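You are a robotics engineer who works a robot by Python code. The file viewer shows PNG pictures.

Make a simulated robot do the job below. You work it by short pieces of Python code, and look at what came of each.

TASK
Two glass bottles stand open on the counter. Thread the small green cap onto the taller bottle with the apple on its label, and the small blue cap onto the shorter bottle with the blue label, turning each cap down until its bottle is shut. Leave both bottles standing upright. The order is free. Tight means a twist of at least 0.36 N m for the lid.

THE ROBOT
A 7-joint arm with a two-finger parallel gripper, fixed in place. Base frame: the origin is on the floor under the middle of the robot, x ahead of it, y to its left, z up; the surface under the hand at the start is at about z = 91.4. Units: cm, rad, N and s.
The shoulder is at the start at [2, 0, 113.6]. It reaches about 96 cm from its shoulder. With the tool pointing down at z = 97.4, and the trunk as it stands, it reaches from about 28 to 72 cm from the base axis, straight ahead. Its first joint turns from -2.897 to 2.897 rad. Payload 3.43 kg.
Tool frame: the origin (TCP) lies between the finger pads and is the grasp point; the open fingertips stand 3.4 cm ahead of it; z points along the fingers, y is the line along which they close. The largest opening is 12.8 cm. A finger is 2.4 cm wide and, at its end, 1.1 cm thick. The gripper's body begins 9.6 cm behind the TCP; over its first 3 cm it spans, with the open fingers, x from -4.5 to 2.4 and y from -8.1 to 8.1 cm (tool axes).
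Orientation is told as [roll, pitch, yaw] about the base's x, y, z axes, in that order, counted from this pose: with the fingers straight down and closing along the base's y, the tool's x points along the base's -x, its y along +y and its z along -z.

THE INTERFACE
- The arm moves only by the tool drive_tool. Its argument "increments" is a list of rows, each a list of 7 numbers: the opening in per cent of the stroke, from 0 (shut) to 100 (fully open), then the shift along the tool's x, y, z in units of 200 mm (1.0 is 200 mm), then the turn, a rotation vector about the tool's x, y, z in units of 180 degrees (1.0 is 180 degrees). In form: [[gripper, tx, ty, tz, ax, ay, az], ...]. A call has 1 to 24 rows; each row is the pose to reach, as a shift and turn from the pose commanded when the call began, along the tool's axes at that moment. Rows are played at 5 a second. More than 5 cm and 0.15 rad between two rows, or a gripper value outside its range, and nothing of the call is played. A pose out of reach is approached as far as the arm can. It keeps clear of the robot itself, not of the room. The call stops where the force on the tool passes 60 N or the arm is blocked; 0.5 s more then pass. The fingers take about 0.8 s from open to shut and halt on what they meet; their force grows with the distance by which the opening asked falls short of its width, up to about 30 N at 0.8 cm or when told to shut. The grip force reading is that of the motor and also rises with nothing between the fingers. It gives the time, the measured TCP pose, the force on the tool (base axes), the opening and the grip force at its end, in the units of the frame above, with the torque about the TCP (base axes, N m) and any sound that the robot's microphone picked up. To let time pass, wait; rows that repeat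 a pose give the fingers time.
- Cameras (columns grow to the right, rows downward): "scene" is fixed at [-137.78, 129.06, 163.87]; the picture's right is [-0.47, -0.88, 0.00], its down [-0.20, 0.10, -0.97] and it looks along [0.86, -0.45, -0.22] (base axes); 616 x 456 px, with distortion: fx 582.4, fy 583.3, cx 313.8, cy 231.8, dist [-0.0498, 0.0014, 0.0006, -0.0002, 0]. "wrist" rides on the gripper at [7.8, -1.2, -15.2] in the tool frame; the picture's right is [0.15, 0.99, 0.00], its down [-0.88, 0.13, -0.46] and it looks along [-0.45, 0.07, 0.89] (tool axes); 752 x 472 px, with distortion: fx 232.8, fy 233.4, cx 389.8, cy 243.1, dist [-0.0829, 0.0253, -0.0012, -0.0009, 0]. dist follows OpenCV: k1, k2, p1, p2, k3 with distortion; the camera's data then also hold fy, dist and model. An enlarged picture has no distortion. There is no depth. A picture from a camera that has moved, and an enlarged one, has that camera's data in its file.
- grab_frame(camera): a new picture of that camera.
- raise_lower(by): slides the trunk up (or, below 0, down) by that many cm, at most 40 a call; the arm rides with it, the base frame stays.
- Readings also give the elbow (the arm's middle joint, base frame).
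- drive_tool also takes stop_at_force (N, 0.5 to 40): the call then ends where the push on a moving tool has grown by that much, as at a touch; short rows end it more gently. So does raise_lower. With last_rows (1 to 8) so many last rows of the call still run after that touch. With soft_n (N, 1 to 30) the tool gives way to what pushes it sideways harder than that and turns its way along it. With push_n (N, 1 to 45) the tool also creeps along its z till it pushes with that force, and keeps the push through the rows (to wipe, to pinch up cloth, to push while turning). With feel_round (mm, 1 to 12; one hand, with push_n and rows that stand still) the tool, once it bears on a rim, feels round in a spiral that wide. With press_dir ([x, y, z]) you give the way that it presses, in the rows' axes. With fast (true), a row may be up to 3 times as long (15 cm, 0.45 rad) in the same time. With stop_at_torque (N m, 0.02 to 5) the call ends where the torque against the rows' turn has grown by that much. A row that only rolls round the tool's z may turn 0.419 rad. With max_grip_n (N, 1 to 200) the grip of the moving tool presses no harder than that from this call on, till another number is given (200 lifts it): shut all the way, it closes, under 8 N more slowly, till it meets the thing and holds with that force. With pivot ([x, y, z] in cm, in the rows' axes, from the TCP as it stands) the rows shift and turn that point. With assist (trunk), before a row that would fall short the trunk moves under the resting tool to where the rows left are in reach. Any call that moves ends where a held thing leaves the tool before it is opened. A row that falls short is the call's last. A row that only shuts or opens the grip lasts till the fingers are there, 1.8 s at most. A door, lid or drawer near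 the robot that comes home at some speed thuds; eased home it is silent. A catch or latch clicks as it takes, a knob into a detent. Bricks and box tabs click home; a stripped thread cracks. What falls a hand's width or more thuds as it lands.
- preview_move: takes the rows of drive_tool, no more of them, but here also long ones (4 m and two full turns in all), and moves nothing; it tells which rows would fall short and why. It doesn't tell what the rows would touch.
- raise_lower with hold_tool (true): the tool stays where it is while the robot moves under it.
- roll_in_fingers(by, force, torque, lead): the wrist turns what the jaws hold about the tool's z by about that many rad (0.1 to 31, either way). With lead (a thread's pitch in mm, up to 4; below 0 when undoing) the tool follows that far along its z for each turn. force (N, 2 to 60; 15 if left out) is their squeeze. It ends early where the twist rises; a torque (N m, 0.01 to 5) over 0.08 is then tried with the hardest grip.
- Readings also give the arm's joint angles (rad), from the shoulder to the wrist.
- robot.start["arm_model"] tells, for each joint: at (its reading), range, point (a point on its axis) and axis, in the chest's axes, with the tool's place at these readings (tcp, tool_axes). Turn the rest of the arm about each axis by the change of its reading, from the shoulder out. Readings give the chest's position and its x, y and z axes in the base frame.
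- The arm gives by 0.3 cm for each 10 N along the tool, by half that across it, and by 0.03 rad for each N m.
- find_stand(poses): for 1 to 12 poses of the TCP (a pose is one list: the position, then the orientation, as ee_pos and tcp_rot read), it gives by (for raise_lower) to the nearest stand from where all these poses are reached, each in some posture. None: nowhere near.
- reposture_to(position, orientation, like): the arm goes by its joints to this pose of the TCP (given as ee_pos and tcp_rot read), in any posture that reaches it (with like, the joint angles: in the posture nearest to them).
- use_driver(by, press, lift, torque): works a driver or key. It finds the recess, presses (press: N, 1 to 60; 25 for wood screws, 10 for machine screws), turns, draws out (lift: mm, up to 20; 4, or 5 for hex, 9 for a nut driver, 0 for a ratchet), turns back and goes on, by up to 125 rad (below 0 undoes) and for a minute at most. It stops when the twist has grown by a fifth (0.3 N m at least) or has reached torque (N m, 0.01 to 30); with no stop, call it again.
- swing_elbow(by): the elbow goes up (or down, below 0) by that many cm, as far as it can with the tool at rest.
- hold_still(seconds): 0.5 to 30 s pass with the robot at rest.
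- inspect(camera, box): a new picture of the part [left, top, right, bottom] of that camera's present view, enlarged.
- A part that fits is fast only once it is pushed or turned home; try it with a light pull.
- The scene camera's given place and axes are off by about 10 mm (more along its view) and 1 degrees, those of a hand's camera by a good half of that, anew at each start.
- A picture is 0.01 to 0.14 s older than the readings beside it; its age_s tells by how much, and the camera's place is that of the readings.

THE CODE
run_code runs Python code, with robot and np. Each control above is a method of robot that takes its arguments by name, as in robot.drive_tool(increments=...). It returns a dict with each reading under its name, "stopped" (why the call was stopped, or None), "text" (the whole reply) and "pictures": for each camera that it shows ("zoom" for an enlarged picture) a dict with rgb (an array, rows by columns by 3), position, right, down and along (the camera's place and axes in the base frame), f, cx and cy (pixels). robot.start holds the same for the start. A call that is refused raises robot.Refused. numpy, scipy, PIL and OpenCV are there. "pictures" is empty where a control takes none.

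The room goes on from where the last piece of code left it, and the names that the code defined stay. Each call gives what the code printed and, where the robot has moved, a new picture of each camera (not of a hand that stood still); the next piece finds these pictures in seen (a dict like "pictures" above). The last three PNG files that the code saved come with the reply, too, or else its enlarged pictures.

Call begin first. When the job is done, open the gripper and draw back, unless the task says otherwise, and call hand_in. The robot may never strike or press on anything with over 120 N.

Request:
begin()

```text
The code runs in /workdir/runs/start0.
time: 0.0
ee_pos: [39.44, 15.32, 134.28]
tcp_rot: [0.0, 0.001, -0.001]
ft_force: [0.3, -0.2, 0.1]
torque: [0.01, 0.03, 0.02]
opening: 12.81
grip_force: 0.1
joint angles: [-0.269, 0.091, 0.134, 1.288, -0.012, 1.765, 0.4]
elbow: [8.41, 2.4, 149.34]
trunk travel left (down, up): [-20.0, 12.4]
chest position: [0.06, -0.03, 113.53]
chest axes: [[1.0, 0.0004, 0.0], [-0.0004, 1.0, 0.0], [0.0, 0.0, 1.0]]
at 0 s; pictures: scene, wrist
```

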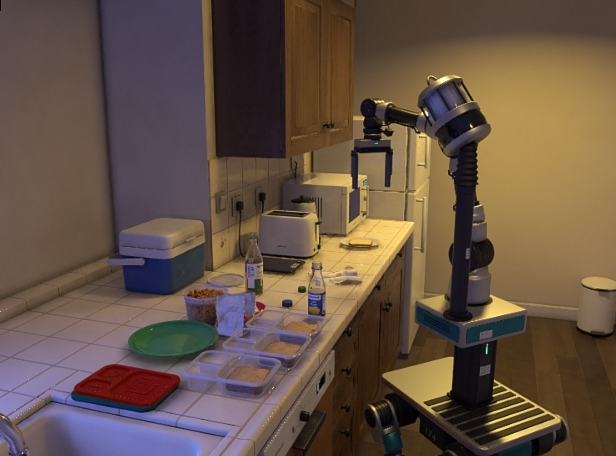

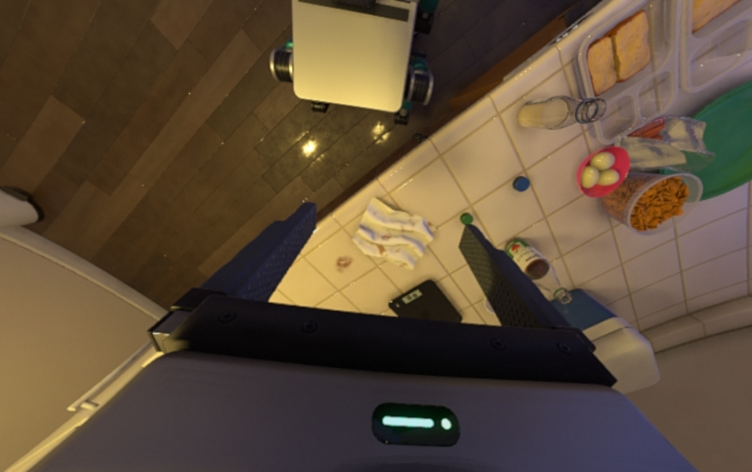

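```python
print(robot.start.keys())
for k,v in robot.start.items():
    if k!='pictures': print(k, v)
for c,p in robot.start['pictures'].items():
    print(c,{k:v for k,v in p.items() if k!='rgb'})
from PIL import Image
r=robot.inspect(camera='scene',box=[200,215,380,350])
Image.fromarray(r['pictures']['zoom']['rgb']).save('a.png')
print({k:v for k,v in r['pictures']['zoom'].items() if k!='rgb'})
r=robot.inspect(camera='wrist',box=[430,70,680,330])
Image.fromarray(r['pictures']['zoom']['rgb']).save('b.png')
print({k:v for k,v in r['pictures']['zoom'].items() if k!='rgb'})
```

```text
dict_keys(['stopped', 'text', 'time', 'ee_pos', 'tcp_rot', 'ft_force', 'torque', 'opening', 'grip_force', 'joint angles', 'elbow', 'trunk travel left (down, up)', 'chest position', 'chest axes', 'pictures', 'arm_model'])
stopped None
text time: 0.0
ee_pos: [39.44, 15.32, 134.28]
tcp_rot: [0.0, 0.001, -0.001]
ft_force: [0.3, -0.2, 0.1]
torque: [0.01, 0.03, 0.02]
opening: 12.81
grip_force: 0.1
joint angles: [-0.269, 0.091, 0.134, 1.288, -0.012, 1.765, 0.4]
elbow: [8.41, 2.4, 149.34]
trunk travel left (down, up): [-20.0, 12.4]
chest position: [0.06, -0.03, 113.53]
chest axes: [[1.0, 0.0004, 0.0], [-0.0004, 1.0, 0.0], [0.0, 0.0, 1.0]]
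time 0.0
ee_pos [39.44, 15.32, 134.28]
tcp_rot [0.0, 0.001, -0.001]
ft_force [0.3, -0.2, 0.1]
torque [0.01, 0.03, 0.02]
opening 12.81
grip_force 0.1
joint angles [-0.269, 0.091, 0.134, 1.288, -0.012, 1.765, 0.4]
elbow [8.41, 2.4, 149.34]
trunk travel left (down, up) [-20.0, 12.4]
chest position [0.06, -0.03, 113.53]
chest axes [[1.0, 0.0004, 0.0], [-0.0004, 1.0, 0.0], [0.0, 0.0, 1.0]]
arm_model {'at': [-0.26843, 0.09023, 0.13456, 1.28753, -0.01222, 1.7647, 0.39985], 'range': [[-2.86234, 2.86234], [-1.46608, 2.05949], [-2.56563, 2.56563], [0.03491, 2.56563], [-2.86234, 2.86234], [-2.00713, 2.00713], [-3.00197, 3.00197]], 'point': [[2.0, 0.0, -15.0], [2.0, 0.0, 0.0], [2.94, 0.26, 10.76], [8.42, 2.27, 35.53], [17.93, 6.24, 41.22], [39.43, 15.34, 45.81], [39.43, 15.34, 38.81]], 'axis': [[0.0, 0.0, -1.0], [-0.2652, 0.9642, 0.0], [0.0869, 0.0239, 0.9959], [-0.3917, 0.92, 0.0121], [0.9037, 0.3823, 0.1927], [-0.3896, 0.921, 0.0001], [0.0, 0.0001, -1.0]], 'slides': [False, False, False, False, False, False, False], 'tcp': [39.43, 15.34, 20.71], 'tool_axes': [[-1.0, -0.0004, 0.0], [-0.0004, 1.0, 0.0001], [0.0, 0.0001, -1.0]]}
scene {'position': array([-137.78,  129.06,  163.87]), 'right': array([-0.4666, -0.8845,  0.    ]), 'down': array([-0.1975,  0.1042, -0.9748]), 'along': array([ 0.8621, -0.4548, -0.2233]), 'f': 582.4, 'cx': 313.8, 'cy': 231.8, 'fy': 583.3, 'dist': array([-0.0498,  0.0014,  0.0006, -0.0002,  0.    ]), 'model': 'radial', 'age_s': 0.045}
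wrist {'position': array([ 31.62,  14.04, 149.41]), 'right': array([-1.471e-01,  9.891e-01, -7.000e-04]), 'down': array([0.8803, 0.1312, 0.4559]), 'along': array([ 0.451 ,  0.0664, -0.89  ]), 'f': 232.8, 'cx': 389.8, 'cy': 243.1, 'fy': 233.4, 'dist': array([-0.0829,  0.0253, -0.0012, -0.0009,  0.    ]), 'model': 'radial', 'age_s': 0.044}
{'position': array([-137.78,  129.06,  163.87]), 'right': array([-0.4666, -0.8845,  0.    ]), 'down': array([-0.1975,  0.1042, -0.9748]), 'along': array([ 0.8621, -0.4548, -0.2233]), 'f': 1961.7, 'cx': 388.4, 'cy': 56.5, 'age_s': 0.045}
{'position': array([ 31.62,  14.04, 149.41]), 'right': array([-1.471e-01,  9.891e-01, -7.000e-04]), 'down': array([0.8803, 0.1312, 0.4559]), 'along': array([ 0.451 ,  0.0664, -0.89  ]), 'f': 395.8, 'cx': 76.4, 'cy': 312.2, 'age_s': 0.044}
at 0 s; pictures: a.png, b.png
```

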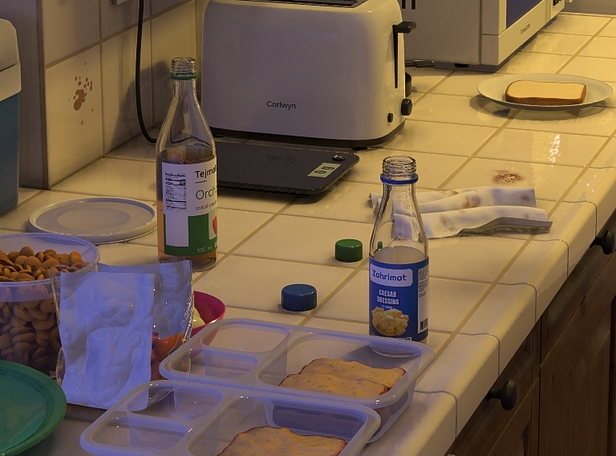

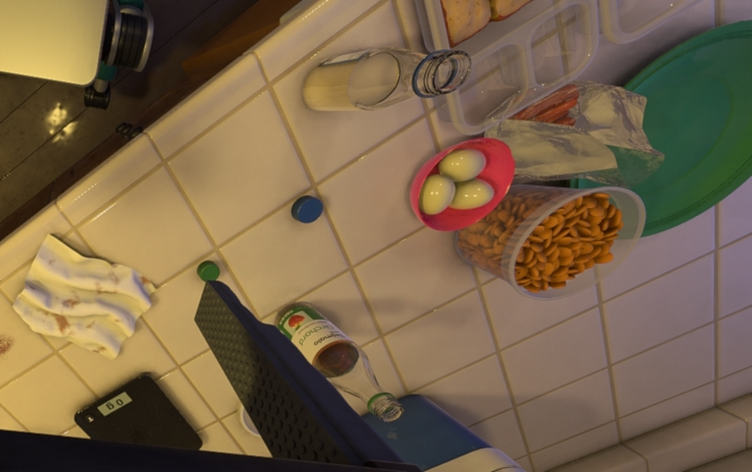

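```python
import cv2
from scipy.spatial.transform import Rotation as Rot
np.set_printoptions(precision=3,suppress=True,linewidth=150)
def ray(p,u,v):
    fy=p.get('fy',p['f'])
    if 'dist' in p and p.get('dist') is not None:
        K=np.array([[p['f'],0,p['cx']],[0,fy,p['cy']],[0,0,1]])
        xy=cv2.undistortPointsIter(np.array([[[u,v]]],float),K,np.array(p['dist']),None,None,(3,100,1e-9))[0,0]
    else: xy=np.array([(u-p['cx'])/p['f'],(v-p['cy'])/fy])
    d=np.array(p['right'])*xy[0]+np.array(p['down'])*xy[1]+np.array(p['along'])
    return np.array(p['position'],float),d/np.linalg.norm(d)
def onz(p,u,v,z):
    o,d=ray(p,u,v); return o+d*(z-o[2])/d[2]
def tri(rays):
    A=np.zeros((3,3));b=np.zeros(3)
    for o,d in rays:
        M=np.eye(3)-np.outer(d,d);A+=M;b+=M@o
    x=np.linalg.solve(A,b)
    return x,[float(np.linalg.norm(np.cross(x-o,d))) for o,d in rays]
def proj(p,X):
    X=np.atleast_2d(X)-np.array(p['position'])
    c=np.stack([X@np.array(p['right']),X@np.array(p['down']),X@np.array(p['along'])],1)
    K=np.array([[p['f'],0,p['cx']],[0,p.get('fy',p['f']),p['cy']],[0,0,1]])
    d=np.array(p['dist']) if p.get('dist') is not None else np.zeros(5)
    return cv2.projectPoints(c,np.zeros(3),np.zeros(3),K,d)[0][:,0]
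S0=robot.start['pictures']['scene'];W0=robot.start['pictures']['wrist']
zs=dict(position=S0['position'],right=S0['right'],down=S0['down'],along=S0['along'],f=1961.7,cx=388.4,cy=56.5)
zw=dict(position=W0['position'],right=W0['right'],down=W0['down'],along=W0['along'],f=395.8,cx=76.4,cy=312.2)
for n,a,b in [('green',(349,244),(208,270)),('blue',(299,290),(308,208)),('short top',(400,161),(446,72)),('tall top',(183,61),(388,409))]:
    print(n,tri([ray(zs,*a),ray(zw,*b)]))
print(onz(zw,208,270,93),onz(zw,308,208,93))
print(onz(zs,349,257,91.4),onz(zs,299,305,91.4),onz(zs,400,350,91.4),onz(zs,187,264,91.4))
```

```text
green (array([49.252, 35.823, 94.75 ]), [0.4610585343505343, 0.46105853435052346])
blue (array([38.655, 46.884, 94.486]), [0.349268173521304, 0.34926817352128026])
short top (array([ 24.243,  42.865, 111.685]), [0.5575844152776454, 0.557584415277629])
tall top (array([ 55.524,  52.104, 115.825]), [0.1822762893023401, 0.1822762893023349])
[50.14  36.949 93.   ] [39.055 48.13  93.   ]
[53.259 33.374 91.4  ] [41.595 45.199 91.4  ] [25.124 41.808 91.4  ] [59.622 50.693 91.4  ]
at 0 s; pictures: none, as the robot has not moved
```

```python
for n,uv in dict(edge1=(415,222),edge2=(340,330),edge3=(262,445),wall1=(213,270),wall2=(250,255),cool1=(125,290),cool2=(168,295),cool3=(205,276)).items():
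    print(n,onz(S0,*uv,91.4))
for uv in [(330,213),(420,142),(600,8)]:
    print(onz(W0,*uv,91.4))
w=onz(S0,213,270,91.4)
for uv in [(216,157),(285,157),(353,139)]:
    o,d=ray(S0,*uv)
    print(uv,[ (o+d*t).round(1) for t in (200,210,220,230,240,260,280)])
print(robot.find_stand(poses=[[57,52,115,0,0,0]]))
print(robot.find_stand(poses=[[24.5,43,111,0,0,0],[51,36.5,93,0,0,0],[39.5,48,93,0,0,0]]))
r=robot.inspect(camera='scene',box=[100,0,500,300])
```

```text
edge1 [136.933 -84.801  91.4  ]
edge2 [13.249 39.861 91.4  ]
edge3 [-34.259  87.052  91.4  ]
wall1 [96.882 54.716 91.4  ]
wall2 [112.57   31.256  91.4  ]
cool1 [86.692 93.834 91.4  ]
cool2 [73.052 80.353 91.4  ]
cool3 [90.014 60.472 91.4  ]
[54.538  1.439 91.4  ]
[33.986 21.446 91.4  ]
[ 4.949 51.059 91.4  ]
(216, 157) [array([ 51.2,  66.6, 144.7]), array([ 60.7,  63.5, 143.7]), array([ 70.1,  60.3, 142.8]), array([ 79.6,  57.2, 141.8]), array([ 89. ,  54.1, 140.9]), array([107.9,  47.8, 138.9]), array([126.8,  41.6, 137. ])]
(285, 157) [array([ 42.6,  45. , 144.4]), array([ 51.7,  40.8, 143.5]), array([ 60.7,  36.6, 142.5]), array([ 69.7,  32.4, 141.5]), array([ 78.7,  28.2, 140.5]), array([ 96.8,  19.7, 138.6]), array([114.8,  11.3, 136.6])]
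(353, 139) [array([ 32.1,  24.4, 150.5]), array([ 40.6,  19.2, 149.8]), array([ 49.1,  13.9, 149.1]), array([ 57.6,   8.7, 148.5]), array([ 66.1,   3.5, 147.8]), array([ 83.1,  -7. , 146.5]), array([100.1, -17.5, 145.1])]
{'stopped': None, 'text': 'by: None', 'by': None, 'pictures': {}}
{'stopped': None, 'text': 'by: 0.0', 'by': 0.0, 'pictures': {}}
at 0 s; pictures: scene, wrist, 006_zoom.png
```

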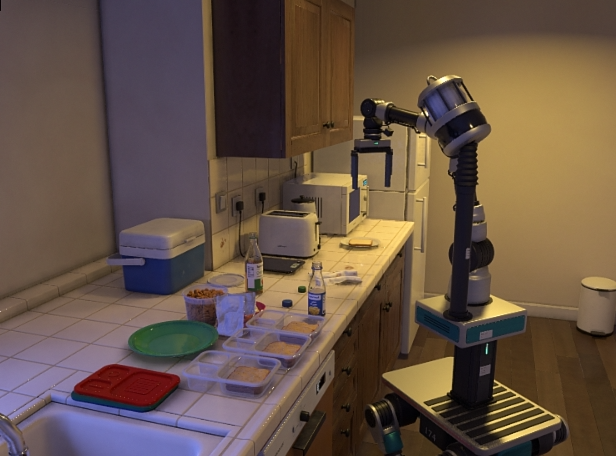

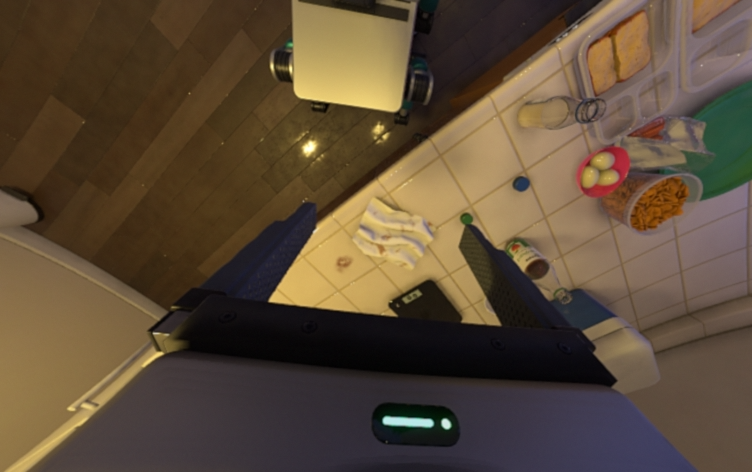

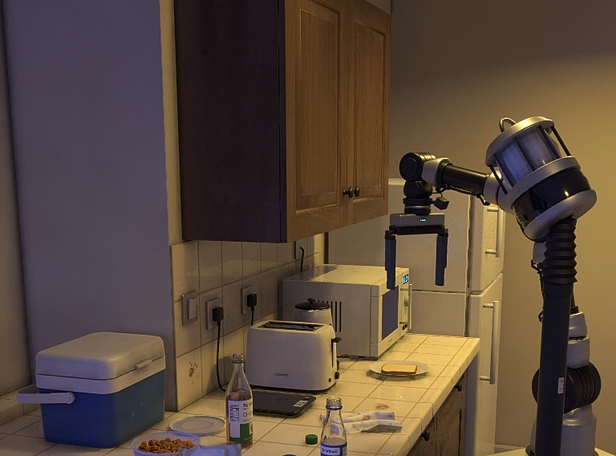

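```python
R0=np.diag([-1.,1,-1])
def Rof(rpy): return Rot.from_euler('xyz',rpy).as_matrix()@R0
def rpyof(R): return Rot.from_matrix(R@R0).as_euler('xyz')
ST={'last':robot.start,'g':100.}
def show(r):
    print('t',r['time'],'pos',r['ee_pos'],'rot',r['tcp_rot'],'F',r['ft_force'],'T',r['torque'],'open',r['opening'],'grip',r['grip_force'],'q',r['joint angles'],'stopped',r['stopped'])
def upd(r,quiet=False):
    ST['last']=r
    if not quiet: show(r)
    return r
def cur():
    r=ST['last']; return np.array(r['ee_pos'],float),Rof(r['tcp_rot'])
def mkrows(p1,R1,g=None,step=3.0,astep=0.12,p0=None,Rr=None,hold=0):
    p,R=cur()
    if p0 is not None: p=p0
    if Rr is not None: R=Rr
    if g is None: g=ST['g']
    d=R.T@(np.array(p1,float)-p); rv=Rot.from_matrix(R.T@R1).as_rotvec()
    n=max(1,int(np.ceil(max(np.linalg.norm(d)/step,np.linalg.norm(rv)/astep))))
    rows=[[g,*(d*k/n/20),*(rv*k/n/np.pi)] for k in range(1,n+1)]
    rows+= [rows[-1]]*hold
    return [[float(x) for x in r] for r in rows]
def goto(p1,rpy,g=None,step=3.0,astep=0.12,quiet=False,**kw):
    R1=Rof(rpy) if np.ndim(rpy)==1 else rpy
    if g is not None: ST['g']=g
    for it in range(8):
        rows=mkrows(p1,R1,None,step,astep)
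        last=len(rows)<=24
        r=upd(robot.drive_tool(increments=rows[:24],**kw),quiet=True)
        if r['stopped'] or last: break
    if not quiet: show(r)
    if r['stopped']: print(r['text'])
    return r
def grip(g,n=1,**kw):
    ST['g']=g
    return upd(robot.drive_tool(increments=[[g,0,0,0,0,0,0]]*n,**kw))
VIEWS={}
def snap(name,cam='wrist',box=None,save=True):
    r=robot.grab_frame(camera=cam) if box is None else robot.inspect(camera=cam,box=[int(b) for b in box])
    p=dict(r['pictures'][cam if box is None else 'zoom']); p['tcp'],p['R']=cur()
    VIEWS[name]=p
    if save: Image.fromarray(p['rgb']).save(name+'.png')
    return p
r=goto([33,33,128],[0,0,np.pi/4])
print(r['text'])
p=snap('v1',save=False)
```

```text
t 1.9 pos [32.81, 33.01, 128.14] rot [-0.001, 0.001, 0.784] F [-1.9, -0.1, 0.5] T [-0.01, 0.01, -0.03] open 12.81 grip 0.2 q [-0.518, 0.206, 0.375, 1.337, -0.077, 1.614, 0.098] stopped None
time: 1.9
ee_pos: [32.81, 33.01, 128.14]
tcp_rot: [-0.001, 0.001, 0.784]
ft_force: [-1.9, -0.1, 0.5]
torque: [-0.01, 0.01, -0.03]
opening: 12.81
grip_force: 0.2
joint angles: [-0.518, 0.206, 0.375, 1.337, -0.077, 1.614, 0.098]
elbow: [10.39, 6.42, 148.25]
joints allow a turn about the tool's z of: [2.967, -3.142]
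trunk travel left (down, up): [-20.0, 12.4]
chest position: [0.05, -0.03, 113.53]
chest axes: [[1.0, 0.0, 0.0001], [0.0, 1.0, 0.0], [-0.0001, 0.0, 1.0]]
at 2 s; pictures: scene, wrist
```

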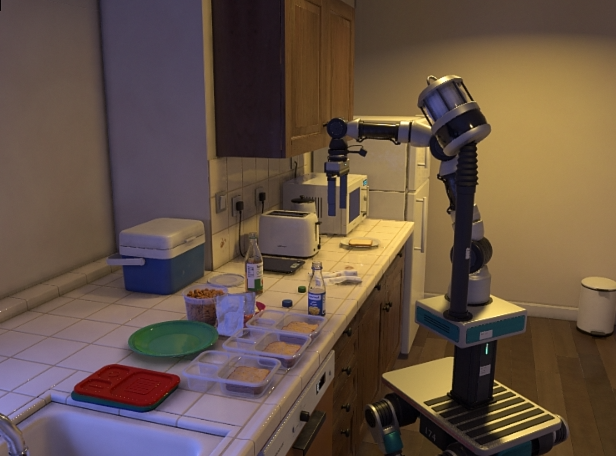

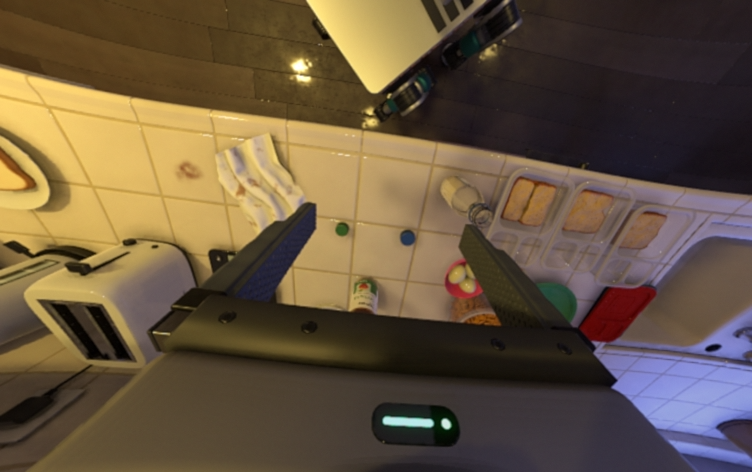

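```python
p=snap('v1a',box=[320,165,510,285])
goto([42,42,126],[0,0,np.pi/4])
p=snap('v2a',box=[300,110,540,260])
p=snap('v2b',box=[310,225,450,315])
```

```text
t 3.5 pos [42.17, 42.03, 125.73] rot [-0.001, 0.001, 0.784] F [0.4, -0.6, -0.3] T [-0.02, 0.02, 0.01] open 12.81 grip 0.1 q [-0.67, 0.665, 0.351, 0.714, -0.22, 1.791, 0.117] stopped None
at 4 s; pictures: scene, wrist, v1a.png, v2a.png, v2b.png
```

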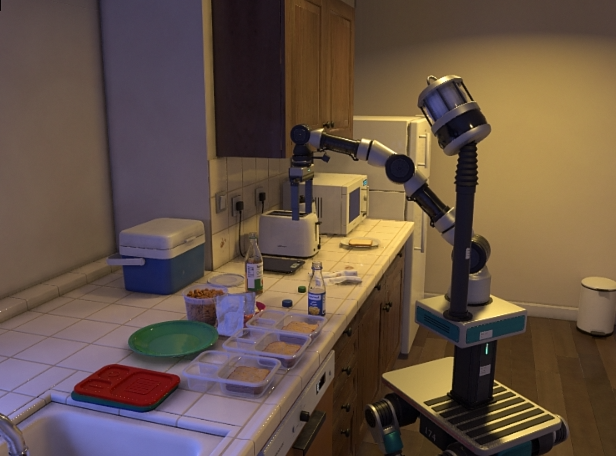

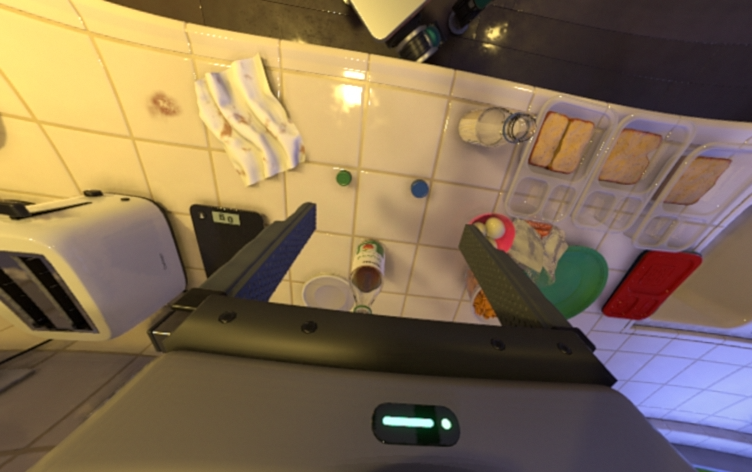

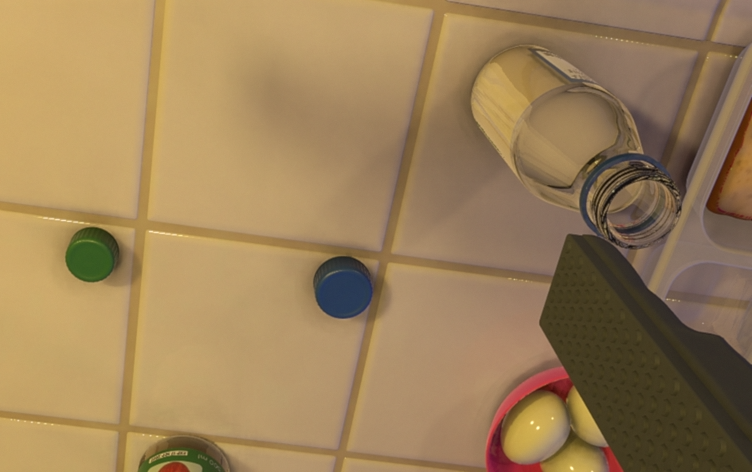

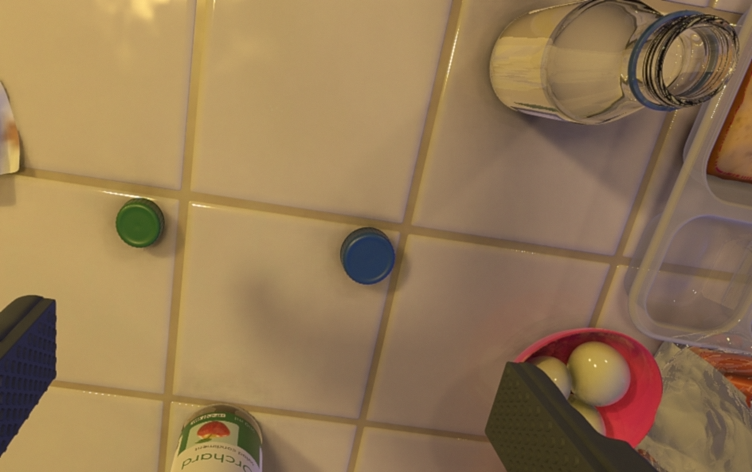

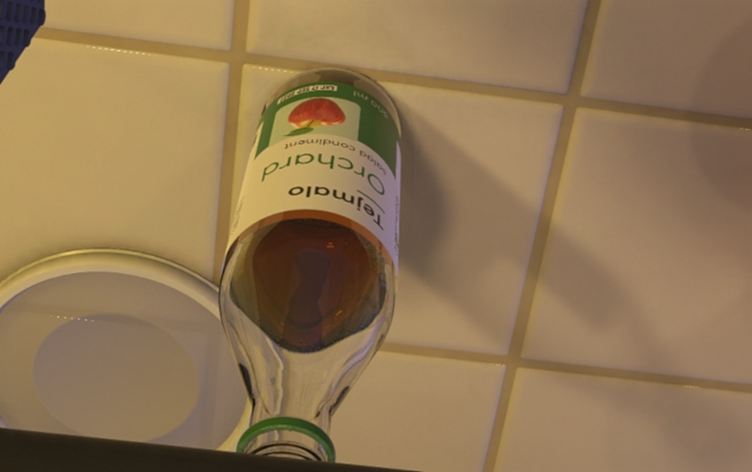

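```python
G0=np.array([50.5,36.6,93.]);B0=np.array([39.3,48.,93.]);SB0=np.array([24.3,43,110.]);TB0=np.array([57,52,114.])
def zoomat(name,X,rad=3.0,save=False,minw=125):
    w=snap('_',save=False)
    uv=proj(w,X)[0]; d=np.dot(np.array(X)-w['position'],w['along'])
    hw=max(minw/2,w['f']*rad/d*752/472); hh=hw*472/752
    box=[uv[0]-hw,uv[1]-hh,uv[0]+hw,uv[1]+hh]
    if box[0]<0 or box[1]<0 or box[2]>752 or box[3]>472: print(name,'out',uv); return None
    return snap(name,box=box,save=save)
def look(tag,items):
    snap(tag+'_full',save=False)
    for k,X in items.items(): zoomat(tag+'_'+k,X)
def sheet(names,fn,cols=3,sc=0.5):
    ims=[cv2.resize(VIEWS[n]['rgb'],None,fx=sc,fy=sc,interpolation=cv2.INTER_AREA) if n in VIEWS else None for n in names]
    h=max(i.shape[0] for i in ims if i is not None);w=max(i.shape[1] for i in ims if i is not None)
    rows=(len(ims)+cols-1)//cols
    out=np.zeros((rows*h,cols*w,3),np.uint8)
    for k,i in enumerate(ims):
        if i is None: continue
        i=i.copy();cv2.putText(i,names[k],(5,15),cv2.FONT_HERSHEY_SIMPLEX,0.5,(255,255,255),1)
        out[k//cols*h:k//cols*h+i.shape[0],k%cols*w:k%cols*w+i.shape[1]]=i
    Image.fromarray(out).save(fn)
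items=dict(G=G0,B=B0,S=SB0)
look('c0',items)
goto([42,40,122],[0,0,-np.pi/4]); look('c1',items)
goto([40,38,122],[0,0,-2.0]); look('c2',items)
sheet([f'c{i}_{k}' for i in range(3) for k in 'GBS'],'s.png')
```

```text
t 6.9 pos [42.09, 40.12, 122.21] rot [0.001, -0.001, -0.782] F [-0.4, 0.3, -0.1] T [0.04, 0.0, 0.0] open 12.81 grip 0.1 q [-0.744, 0.543, 0.077, 0.997, -0.038, 1.6, 1.59] stopped None
c1_S out [303.65   31.675]
t 9.7 pos [39.87, 37.78, 121.84] rot [-0.001, 0.004, -2.003] F [-0.6, 0.6, 0.3] T [-0.02, -0.04, -0.02] open 12.81 grip 0.0 q [-0.874, 0.435, -0.138, 1.178, 0.058, 1.529, 2.749] stopped None
at 10 s; pictures: scene, wrist, s.png
```

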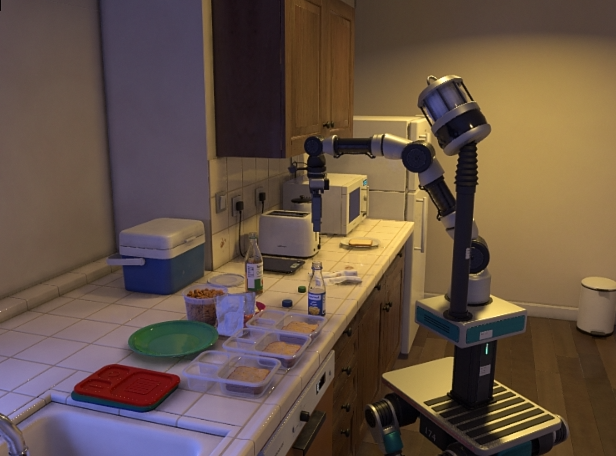

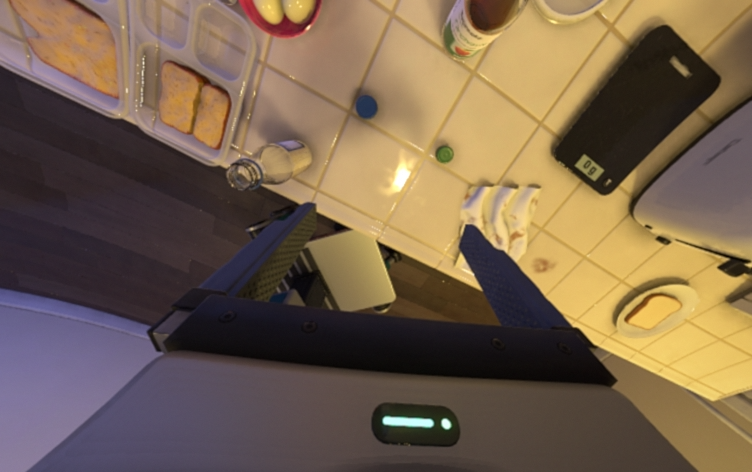

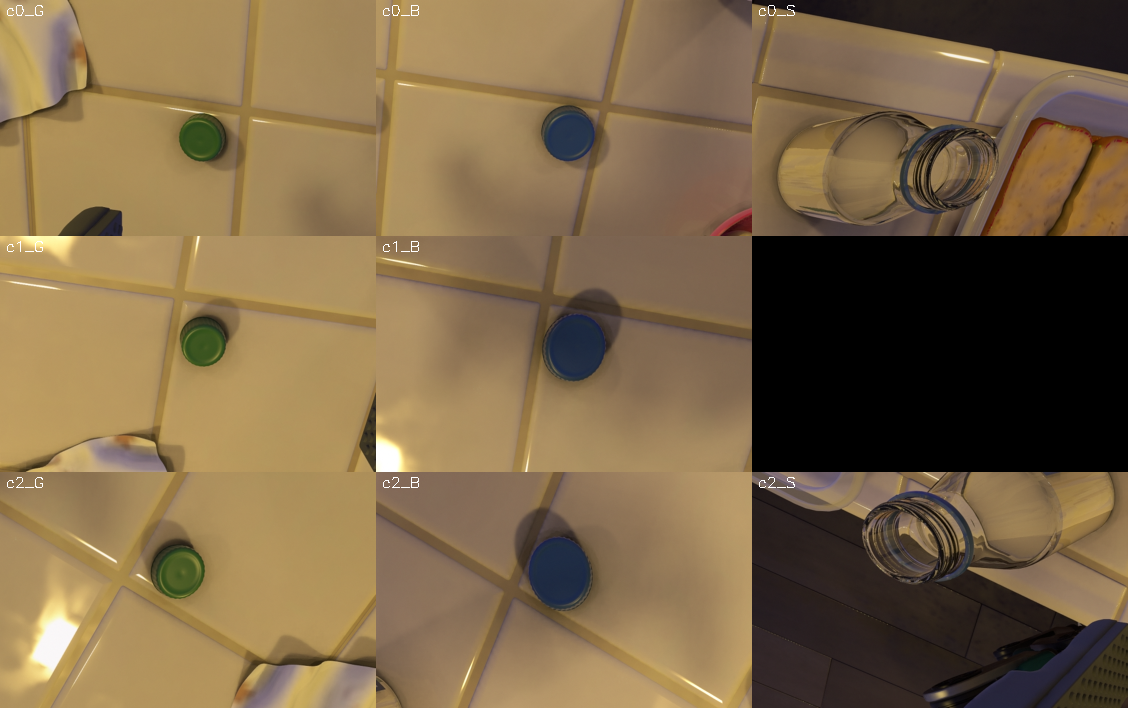

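```python
goto([38,40,122],[0,0,0.3]);
goto([38,40,122],[0,0,2.2]); look('c3',items)
goto([40,40,122],[0,0,3.14]); look('c4',items)
goto([45,38,122],[0,0,1.2]);
goto([45,38,122],[0,0,0.6]);
goto([46,38,104],[0,0,0.6]); look('c5',items)
sheet([f'c{i}_{k}' for i in range(3,6) for k in 'GBS'],'s.png')
```

```text
t 14.3 pos [37.97, 40.05, 122.21] rot [0.0, -0.001, 0.304] F [-1.0, 0.1, 0.2] T [-0.01, 0.0, 0.02] open 12.81 grip 0.1 q [-0.675, 0.456, 0.258, 1.15, -0.113, 1.55, 0.607] stopped None
t 18.0 pos [38.04, 39.9, 121.92] rot [0.002, 0.0, 2.198] F [0.3, 0.0, -0.3] T [0.04, -0.01, 0.0] open 12.81 grip 0.0 q [-0.473, 0.496, 0.59, 1.159, -0.267, 1.562, -1.19] stopped None
t 20.1 pos [40.11, 40.13, 121.96] rot [0.003, -0.003, 3.139] F [0.5, -0.2, -0.1] T [0.02, 0.02, 0.0] open 12.81 grip 0.1 q [-0.4, 0.585, 0.752, 1.072, -0.387, 1.62, -2.096] stopped None
t 24.1 pos [44.97, 37.88, 121.92] rot [-0.001, -0.001, 1.201] F [-0.6, 0.1, -0.4] T [0.02, -0.04, -0.01] open 12.81 grip 0.0 q [-0.536, 0.59, 0.363, 0.953, -0.199, 1.625, -0.372] stopped None
t 25.8 pos [44.8, 38.29, 122.07] rot [-0.001, -0.001, 0.601] F [-0.2, 0.1, 0.5] T [-0.04, 0.02, 0.01] open 12.81 grip 0.1 q [-0.599, 0.585, 0.253, 0.949, -0.141, 1.62, 0.201] stopped None
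t 27.8 pos [46.06, 38.14, 104.03] rot [-0.003, -0.003, 0.604] F [0.6, -0.8, -0.6] T [0.03, -0.01, -0.01] open 12.81 grip 0.1 q [-0.543, 0.668, 0.274, 1.337, -0.187, 1.161, 0.23] stopped None
c5_S out [2741.736 -806.656]
at 28 s; pictures: scene, wrist, s.png
```

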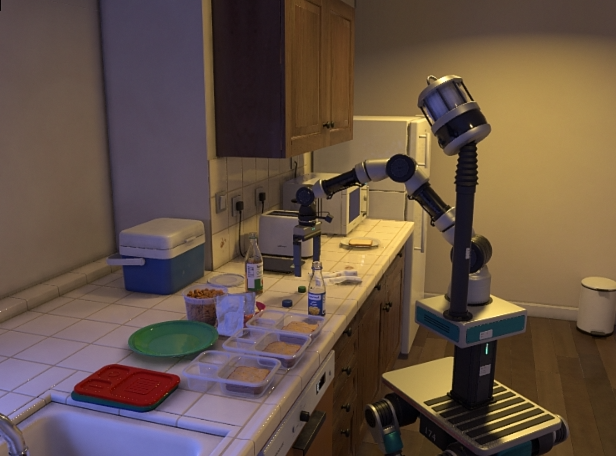

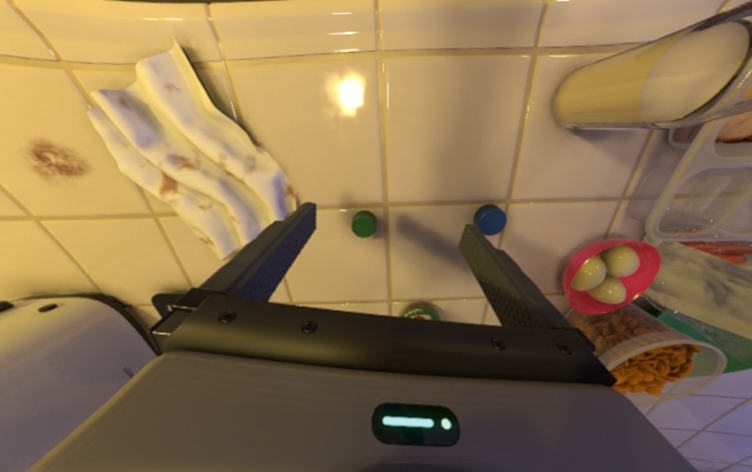

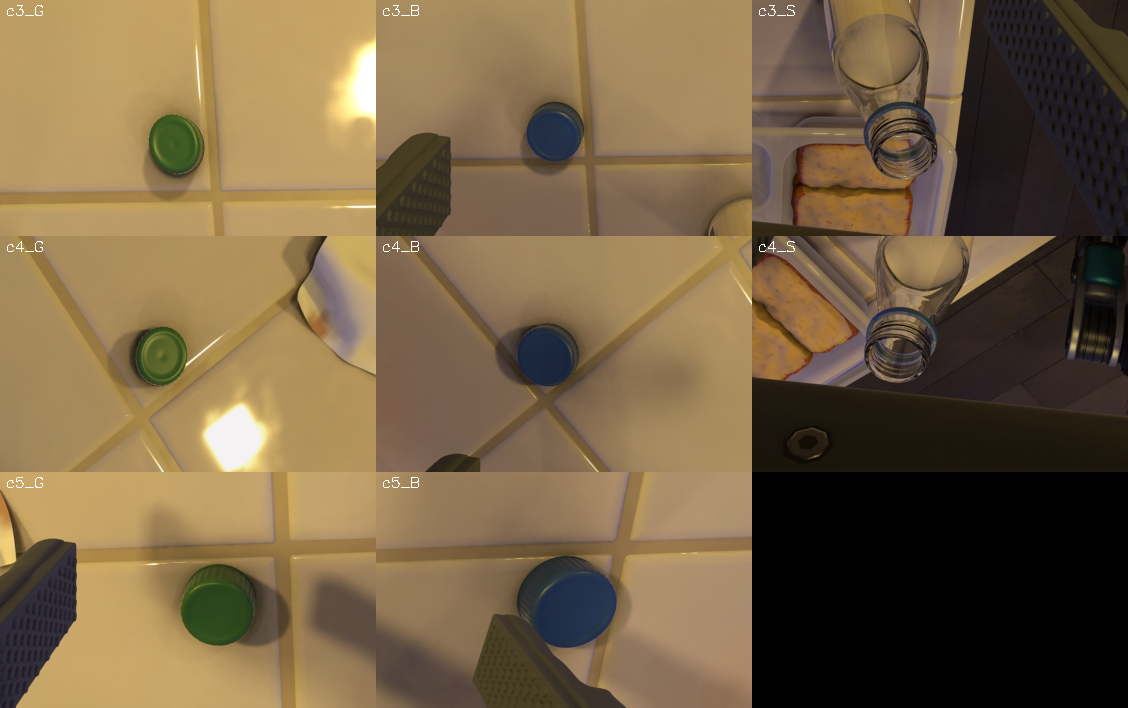

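```python
goto([48,37,98],[0,0,0.6]); look('c6',dict(G=G0,B=B0))
goto([44,39,104],[0,0,0.8]);
goto([44,39,104],[0,0,-0.3]); look('c7',dict(G=G0,B=B0))
from scipy.optimize import least_squares
from scipy import ndimage as ndi
def capmask(rgb,k):
    f=cv2.GaussianBlur(rgb.astype(np.float32),(0,0),1.0)
    R_,G_,B_=f[...,0],f[...,1],f[...,2]
    if k=='G': m=(G_/(R_+1))>0.97
    else: m=((B_+G_)/(2*R_+1))>0.92
    m=ndi.binary_opening(m,iterations=2)
    lab,n=ndi.label(m)
    best=None
    for i in range(1,n+1):
        mm=lab==i; a=mm.sum()
        if a<2000: continue
        c=np.array(ndi.center_of_mass(mm)); d=np.linalg.norm(c-np.array(rgb.shape[:2])/2)
        if best is None or d<best[0]: best=(d,mm)
    return ndi.binary_fill_holes(best[1])
def contour(m,n=80):
    c=max(cv2.findContours(m.astype(np.uint8),cv2.RETR_EXTERNAL,cv2.CHAIN_APPROX_NONE)[0],key=len)[:,0].astype(float)
    return c[np.linspace(0,len(c)-1,n).astype(int)]
OBS=[]
for n,p in VIEWS.items():
    if n[0]=='c' and n[-2:] in('_G','_B'):
        OBS.append((n,n[-1],contour(capmask(p['rgb'],n[-1]))))
def corr(p,dl):
    q=dict(p); C=np.stack([p['right'],p['down'],p['along']],1)
    u,_,vt=np.linalg.svd(C);C=u@vt
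    q['position']=np.array(p['position'])+C@dl[:3]
    C2=C@Rot.from_rotvec(dl[3:6]).as_matrix()
    q['right'],q['down'],q['along']=C2.T
    return q
th=np.linspace(0,2*np.pi,72,endpoint=False);CIRC=np.stack([np.cos(th),np.sin(th),0*th],1)
def sdist(hull,pts):
    a=hull;b=np.roll(hull,-1,0);e=b-a;nrm=np.stack([e[:,1],-e[:,0]],1);nrm/=np.linalg.norm(nrm,axis=1)[:,None]+1e-12
    c=hull.mean(0);s=np.sign(((a-c)*nrm).sum(1));nrm*=s[:,None]
    return (pts@nrm.T-(a*nrm).sum(1)).max(1)
from scipy.spatial import ConvexHull
def capsil(p,x,y,z0,r,h,ch=0.1):
    P=np.vstack([CIRC*r+[x,y,z0],CIRC*r+[x,y,z0+h-ch],CIRC*(r-ch)+[x,y,z0+h]])
    uv=proj(p,P); return uv[ConvexHull(uv).vertices]
def res(v):
    out=[]
    for n,k,c in OBS:
        p=corr(VIEWS[n],v[:6]); x,y,r,h=v[7:11] if k=='G' else v[11:15]
        out.append(sdist(capsil(p,x,y,v[6],r,h),c))
    out.append(v[:3]/0.6*3);out.append(v[3:6]/0.012*3)
    return np.concatenate(out)
v0=np.array([0,0,0,0,0,0,91.4,50.5,36.6,1.5,1.6,39.3,48,1.8,1.6])
s=least_squares(res,v0,loss='soft_l1',f_scale=1.5,x_scale=[1,1,1,.02,.02,.02]+[1]*9)
print(s.x,np.sqrt(np.mean(s.fun**2)))
for i,(n,k,c) in enumerate(OBS):
    print(n,np.sqrt(np.mean(s.fun[i*80:i*80+80]**2)).round(2),end='; ')
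    p=corr(VIEWS[n],s.x[:6]); x,y,r,h=s.x[7:11] if k=='G' else s.x[11:15]
    im=VIEWS[n]['rgb'].copy()
    cv2.polylines(im,[capsil(p,x,y,s.x[6],r,h).round().astype(np.int32)],True,(255,0,255),1)
    for a in c: cv2.circle(im,(int(a[0]),int(a[1])),1,(255,255,255),-1)
    cx,cy=c.mean(0).astype(int)
    VIEWS['o'+n]={'rgb':np.ascontiguousarray(im[max(0,cy-130):cy+130,cx-130:cx+130])}
sheet(['o'+n for n,_,_ in OBS],'s.png',cols=4,sc=1)
```

```text
t 29.0 pos [47.96, 37.17, 98.27] rot [0.008, 0.001, 0.595] F [-0.3, 0.2, 0.3] T [0.03, 0.0, 0.02] open 12.81 grip 0.0 q [-0.517, 0.759, 0.258, 1.351, -0.195, 1.058, 0.206] stopped None
t 30.2 pos [43.98, 38.61, 103.56] rot [-0.006, 0.001, 0.801] F [-0.3, -0.5, -0.3] T [-0.02, -0.03, 0.02] open 12.81 grip 0.1 q [-0.539, 0.648, 0.318, 1.395, -0.215, 1.134, 0.087] stopped None
t 32.7 pos [44.09, 38.9, 104.06] rot [0.0, 0.006, -0.296] F [0.3, -1.0, 0.5] T [0.02, 0.01, 0.04] open 12.81 grip 0.0 q [-0.689, 0.632, 0.084, 1.372, -0.047, 1.141, 1.073] stopped None
[-0.177 -0.26  -0.049 -0.003 -0.002  0.028 90.964 50.567 37.679  1.475  1.888 39.537 49.321  1.744  1.913] 3.2212852700479875
c0_G 3.81; c0_B 2.94; c1_G 3.34; c1_B 2.52; c2_G 4.71; c2_B 2.47; c3_G 2.11; c3_B 3.64; c4_G 1.5; c4_B 3.98; c5_G 2.04; c5_B 3.43; c6_G 2.19; c6_B 3.12; c7_G 2.66; c7_B 4.89;
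at 33 s; pictures: scene, wrist, s.png
```

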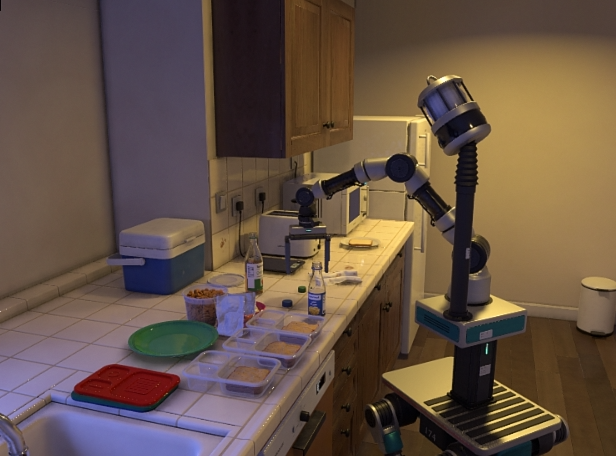

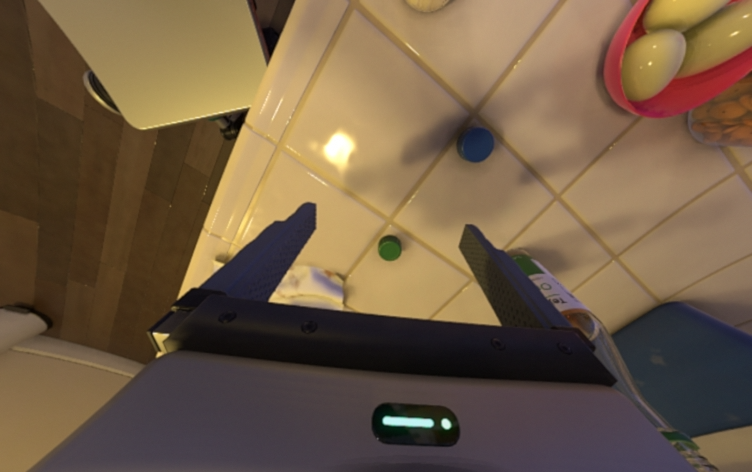

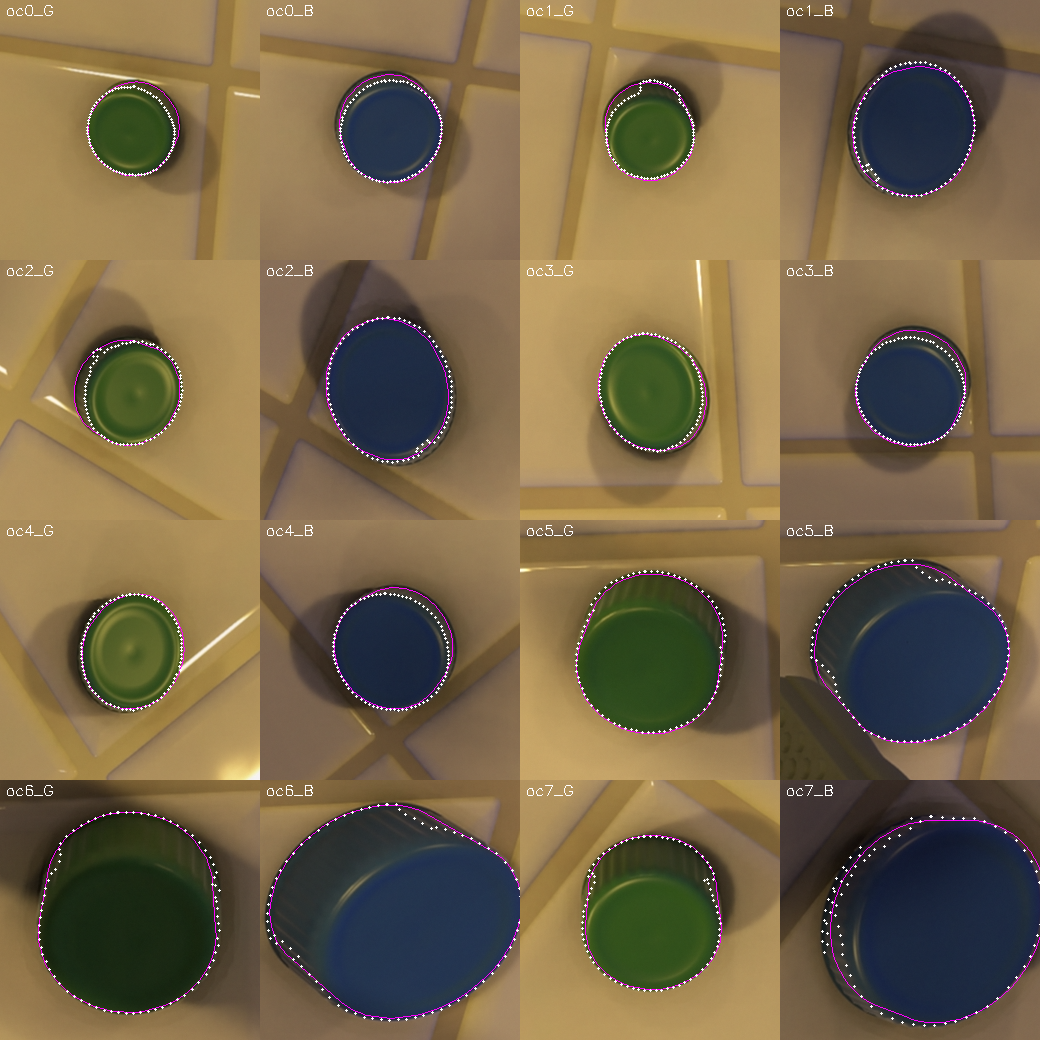

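```python
def resample(poly,n):
    P=np.vstack([poly,poly[:1]]);s=np.r_[0,np.cumsum(np.linalg.norm(np.diff(P,axis=0),axis=1))]
    t=np.linspace(0,s[-1],n,endpoint=False)
    Q=np.stack([np.interp(t,s,P[:,0]),np.interp(t,s,P[:,1])],1)
    T=np.roll(Q,-1,0)-np.roll(Q,1,0);N=np.stack([T[:,1],-T[:,0]],1);N/=np.linalg.norm(N,axis=1)[:,None]
    N*=np.sign(((Q-Q.mean(0))*N).sum(1))[:,None]
    return Q,N
def edges(img,poly,w=10,n=80):
    Q,N=resample(poly,n);ts=np.arange(-w,w+.01,.25)
    X=Q[:,None]+N[:,None]*ts[None,:,None]
    v=ndi.map_coordinates(img,[X[...,1],X[...,0]],order=1,mode='nearest')
    g=np.gradient(v,axis=1);i=g.argmax(1)
    return Q+N*ts[i][:,None]
v=s.x.copy()
for it,w in enumerate([12,8,5]):
    O2=[]
    for n,k,c in OBS:
        p=corr(VIEWS[n],v[:6]); x,y,r,h=v[7:11] if k=='G' else v[11:15]
        img=cv2.GaussianBlur(np.sqrt(VIEWS[n]['rgb'][...,0].astype(np.float32)),(0,0),1.0)
        O2.append((n,k,edges(img,capsil(p,x,y,v[6],r,h),w)))
    OBS=O2
    s=least_squares(res,v,loss='cauchy',f_scale=1.5,x_scale=[1,1,1,.02,.02,.02]+[1]*9);v=s.x
    print(s.x,np.sqrt(np.mean(s.fun**2)),np.median(abs(s.fun)))
for i,(n,k,c) in enumerate(OBS):
    print(n,np.sqrt(np.mean(s.fun[i*80:i*80+80]**2)).round(2),end='; ')
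    p=corr(VIEWS[n],s.x[:6]); x,y,r,h=s.x[7:11] if k=='G' else s.x[11:15]
    im=VIEWS[n]['rgb'].copy()
    cv2.polylines(im,[capsil(p,x,y,s.x[6],r,h).round().astype(np.int32)],True,(255,0,255),1)
    for a in c: cv2.circle(im,(int(a[0]),int(a[1])),1,(255,255,255),-1)
    cx,cy=c.mean(0).astype(int)
    VIEWS['o'+n]={'rgb':np.ascontiguousarray(im[max(0,cy-130):cy+130,cx-130:cx+130])}
sheet(['o'+n for n,_,_ in OBS],'s.png',cols=4,sc=1)
DL=v[:6].copy();print(DL.round(4).tolist())
```

```text
[-0.101 -0.432  0.187 -0.005 -0.003  0.028 90.838 50.493 37.668  1.494  1.876 39.548 49.191  1.789  1.89 ] 2.5054755452292126 1.0865281602511794
[-0.098 -0.476  0.277 -0.005 -0.003  0.028 90.744 50.493 37.667  1.496  1.868 39.551 49.189  1.787  1.895] 1.8755597459590034 1.048081810284657
[-0.097 -0.455  0.239 -0.005 -0.003  0.028 90.783 50.494 37.67   1.497  1.867 39.548 49.189  1.788  1.895] 1.7203755793818074 1.0293122612666679
c0_G 1.46; c0_B 1.29; c1_G 1.24; c1_B 1.79; c2_G 1.78; c2_B 2.15; c3_G 1.61; c3_B 0.97; c4_G 1.67; c4_B 1.37; c5_G 1.75; c5_B 1.99; c6_G 1.98; c6_B 2.2; c7_G 1.55; c7_B 2.05; [-0.0969, -0.4551, 0.2392, -0.0049, -0.0033, 0.0279]
at 33 s; pictures: s.png
```

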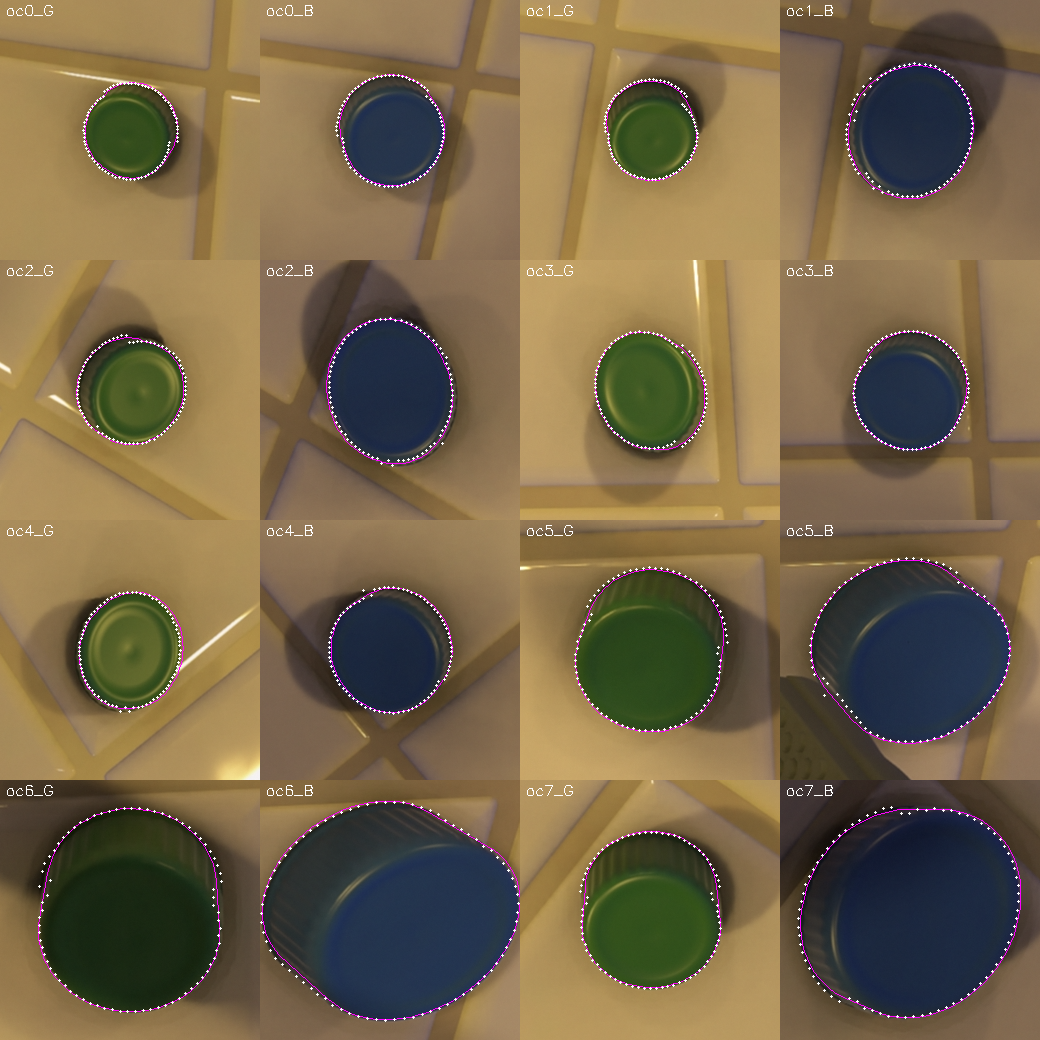

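```python
def res2(u):
    vv=np.r_[u[:6],91.4,u[6:]]; return res(vv)[:-6]
s2=least_squares(res2,np.r_[v[:6],v[7:]],loss='cauchy',f_scale=1.5,x_scale=[1,1,1,.02,.02,.02]+[1]*8)
print(s2.x,np.median(abs(s2.fun)));DL=s2.x[:6].copy()
GC=s2.x[6:10].copy();BC=s2.x[10:14].copy()
p=snap('f',box=[280,160,510,304],save=False);q=corr(p,DL)
tcp,R=cur()
im=p['rgb'].copy()
for sy in(-1,1):
    for sx in(-1,1):
        for z in (3.4,0):
            uv=proj(q,tcp+R@np.array([sx*1.2,sy*6.405,z]))[0];cv2.circle(im,(int(round(uv[0])),int(round(uv[1]))),2,(255,0,255),-1)
Image.fromarray(im).save('f.png')
goto([44,39,120],[0,0,-0.3])
goto([24.5,43.5,117],[0,0,0.9])
hs=robot.hold_still(seconds=0.5);upd(hs)
zoomat('s0',SB0,save=True)
```

```text
[-0.092 -0.185 -0.312 -0.005 -0.004  0.028 50.494 37.665  1.497  1.865 39.553 49.191  1.788  1.894] 1.0732826690025092
t 34.5 pos [43.9, 39.02, 120.2] rot [0.001, -0.002, -0.305] F [-0.4, 0.2, -1.1] T [0.03, -0.01, 0.0] open 12.81 grip 0.1 q [-0.705, 0.562, 0.082, 1.028, -0.045, 1.553, 1.082] stopped None
t 37.4 pos [24.27, 43.43, 116.92] rot [-0.001, -0.003, 0.903] F [-0.4, 0.3, 0.2] T [0.01, 0.0, -0.03] open 12.81 grip 0.1 q [-0.806, 0.312, 0.37, 1.522, -0.117, 1.326, 0.286] stopped None
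t 37.9 pos [24.27, 43.43, 116.92] rot [-0.001, -0.003, 0.903] F [1.1, 0.5, 0.2] T [-0.01, 0.0, 0.0] open 12.81 grip 0.1 q [-0.806, 0.312, 0.37, 1.522, -0.117, 1.326, 0.286] stopped None
at 38 s; pictures: scene, wrist, f.png, s0.png
```

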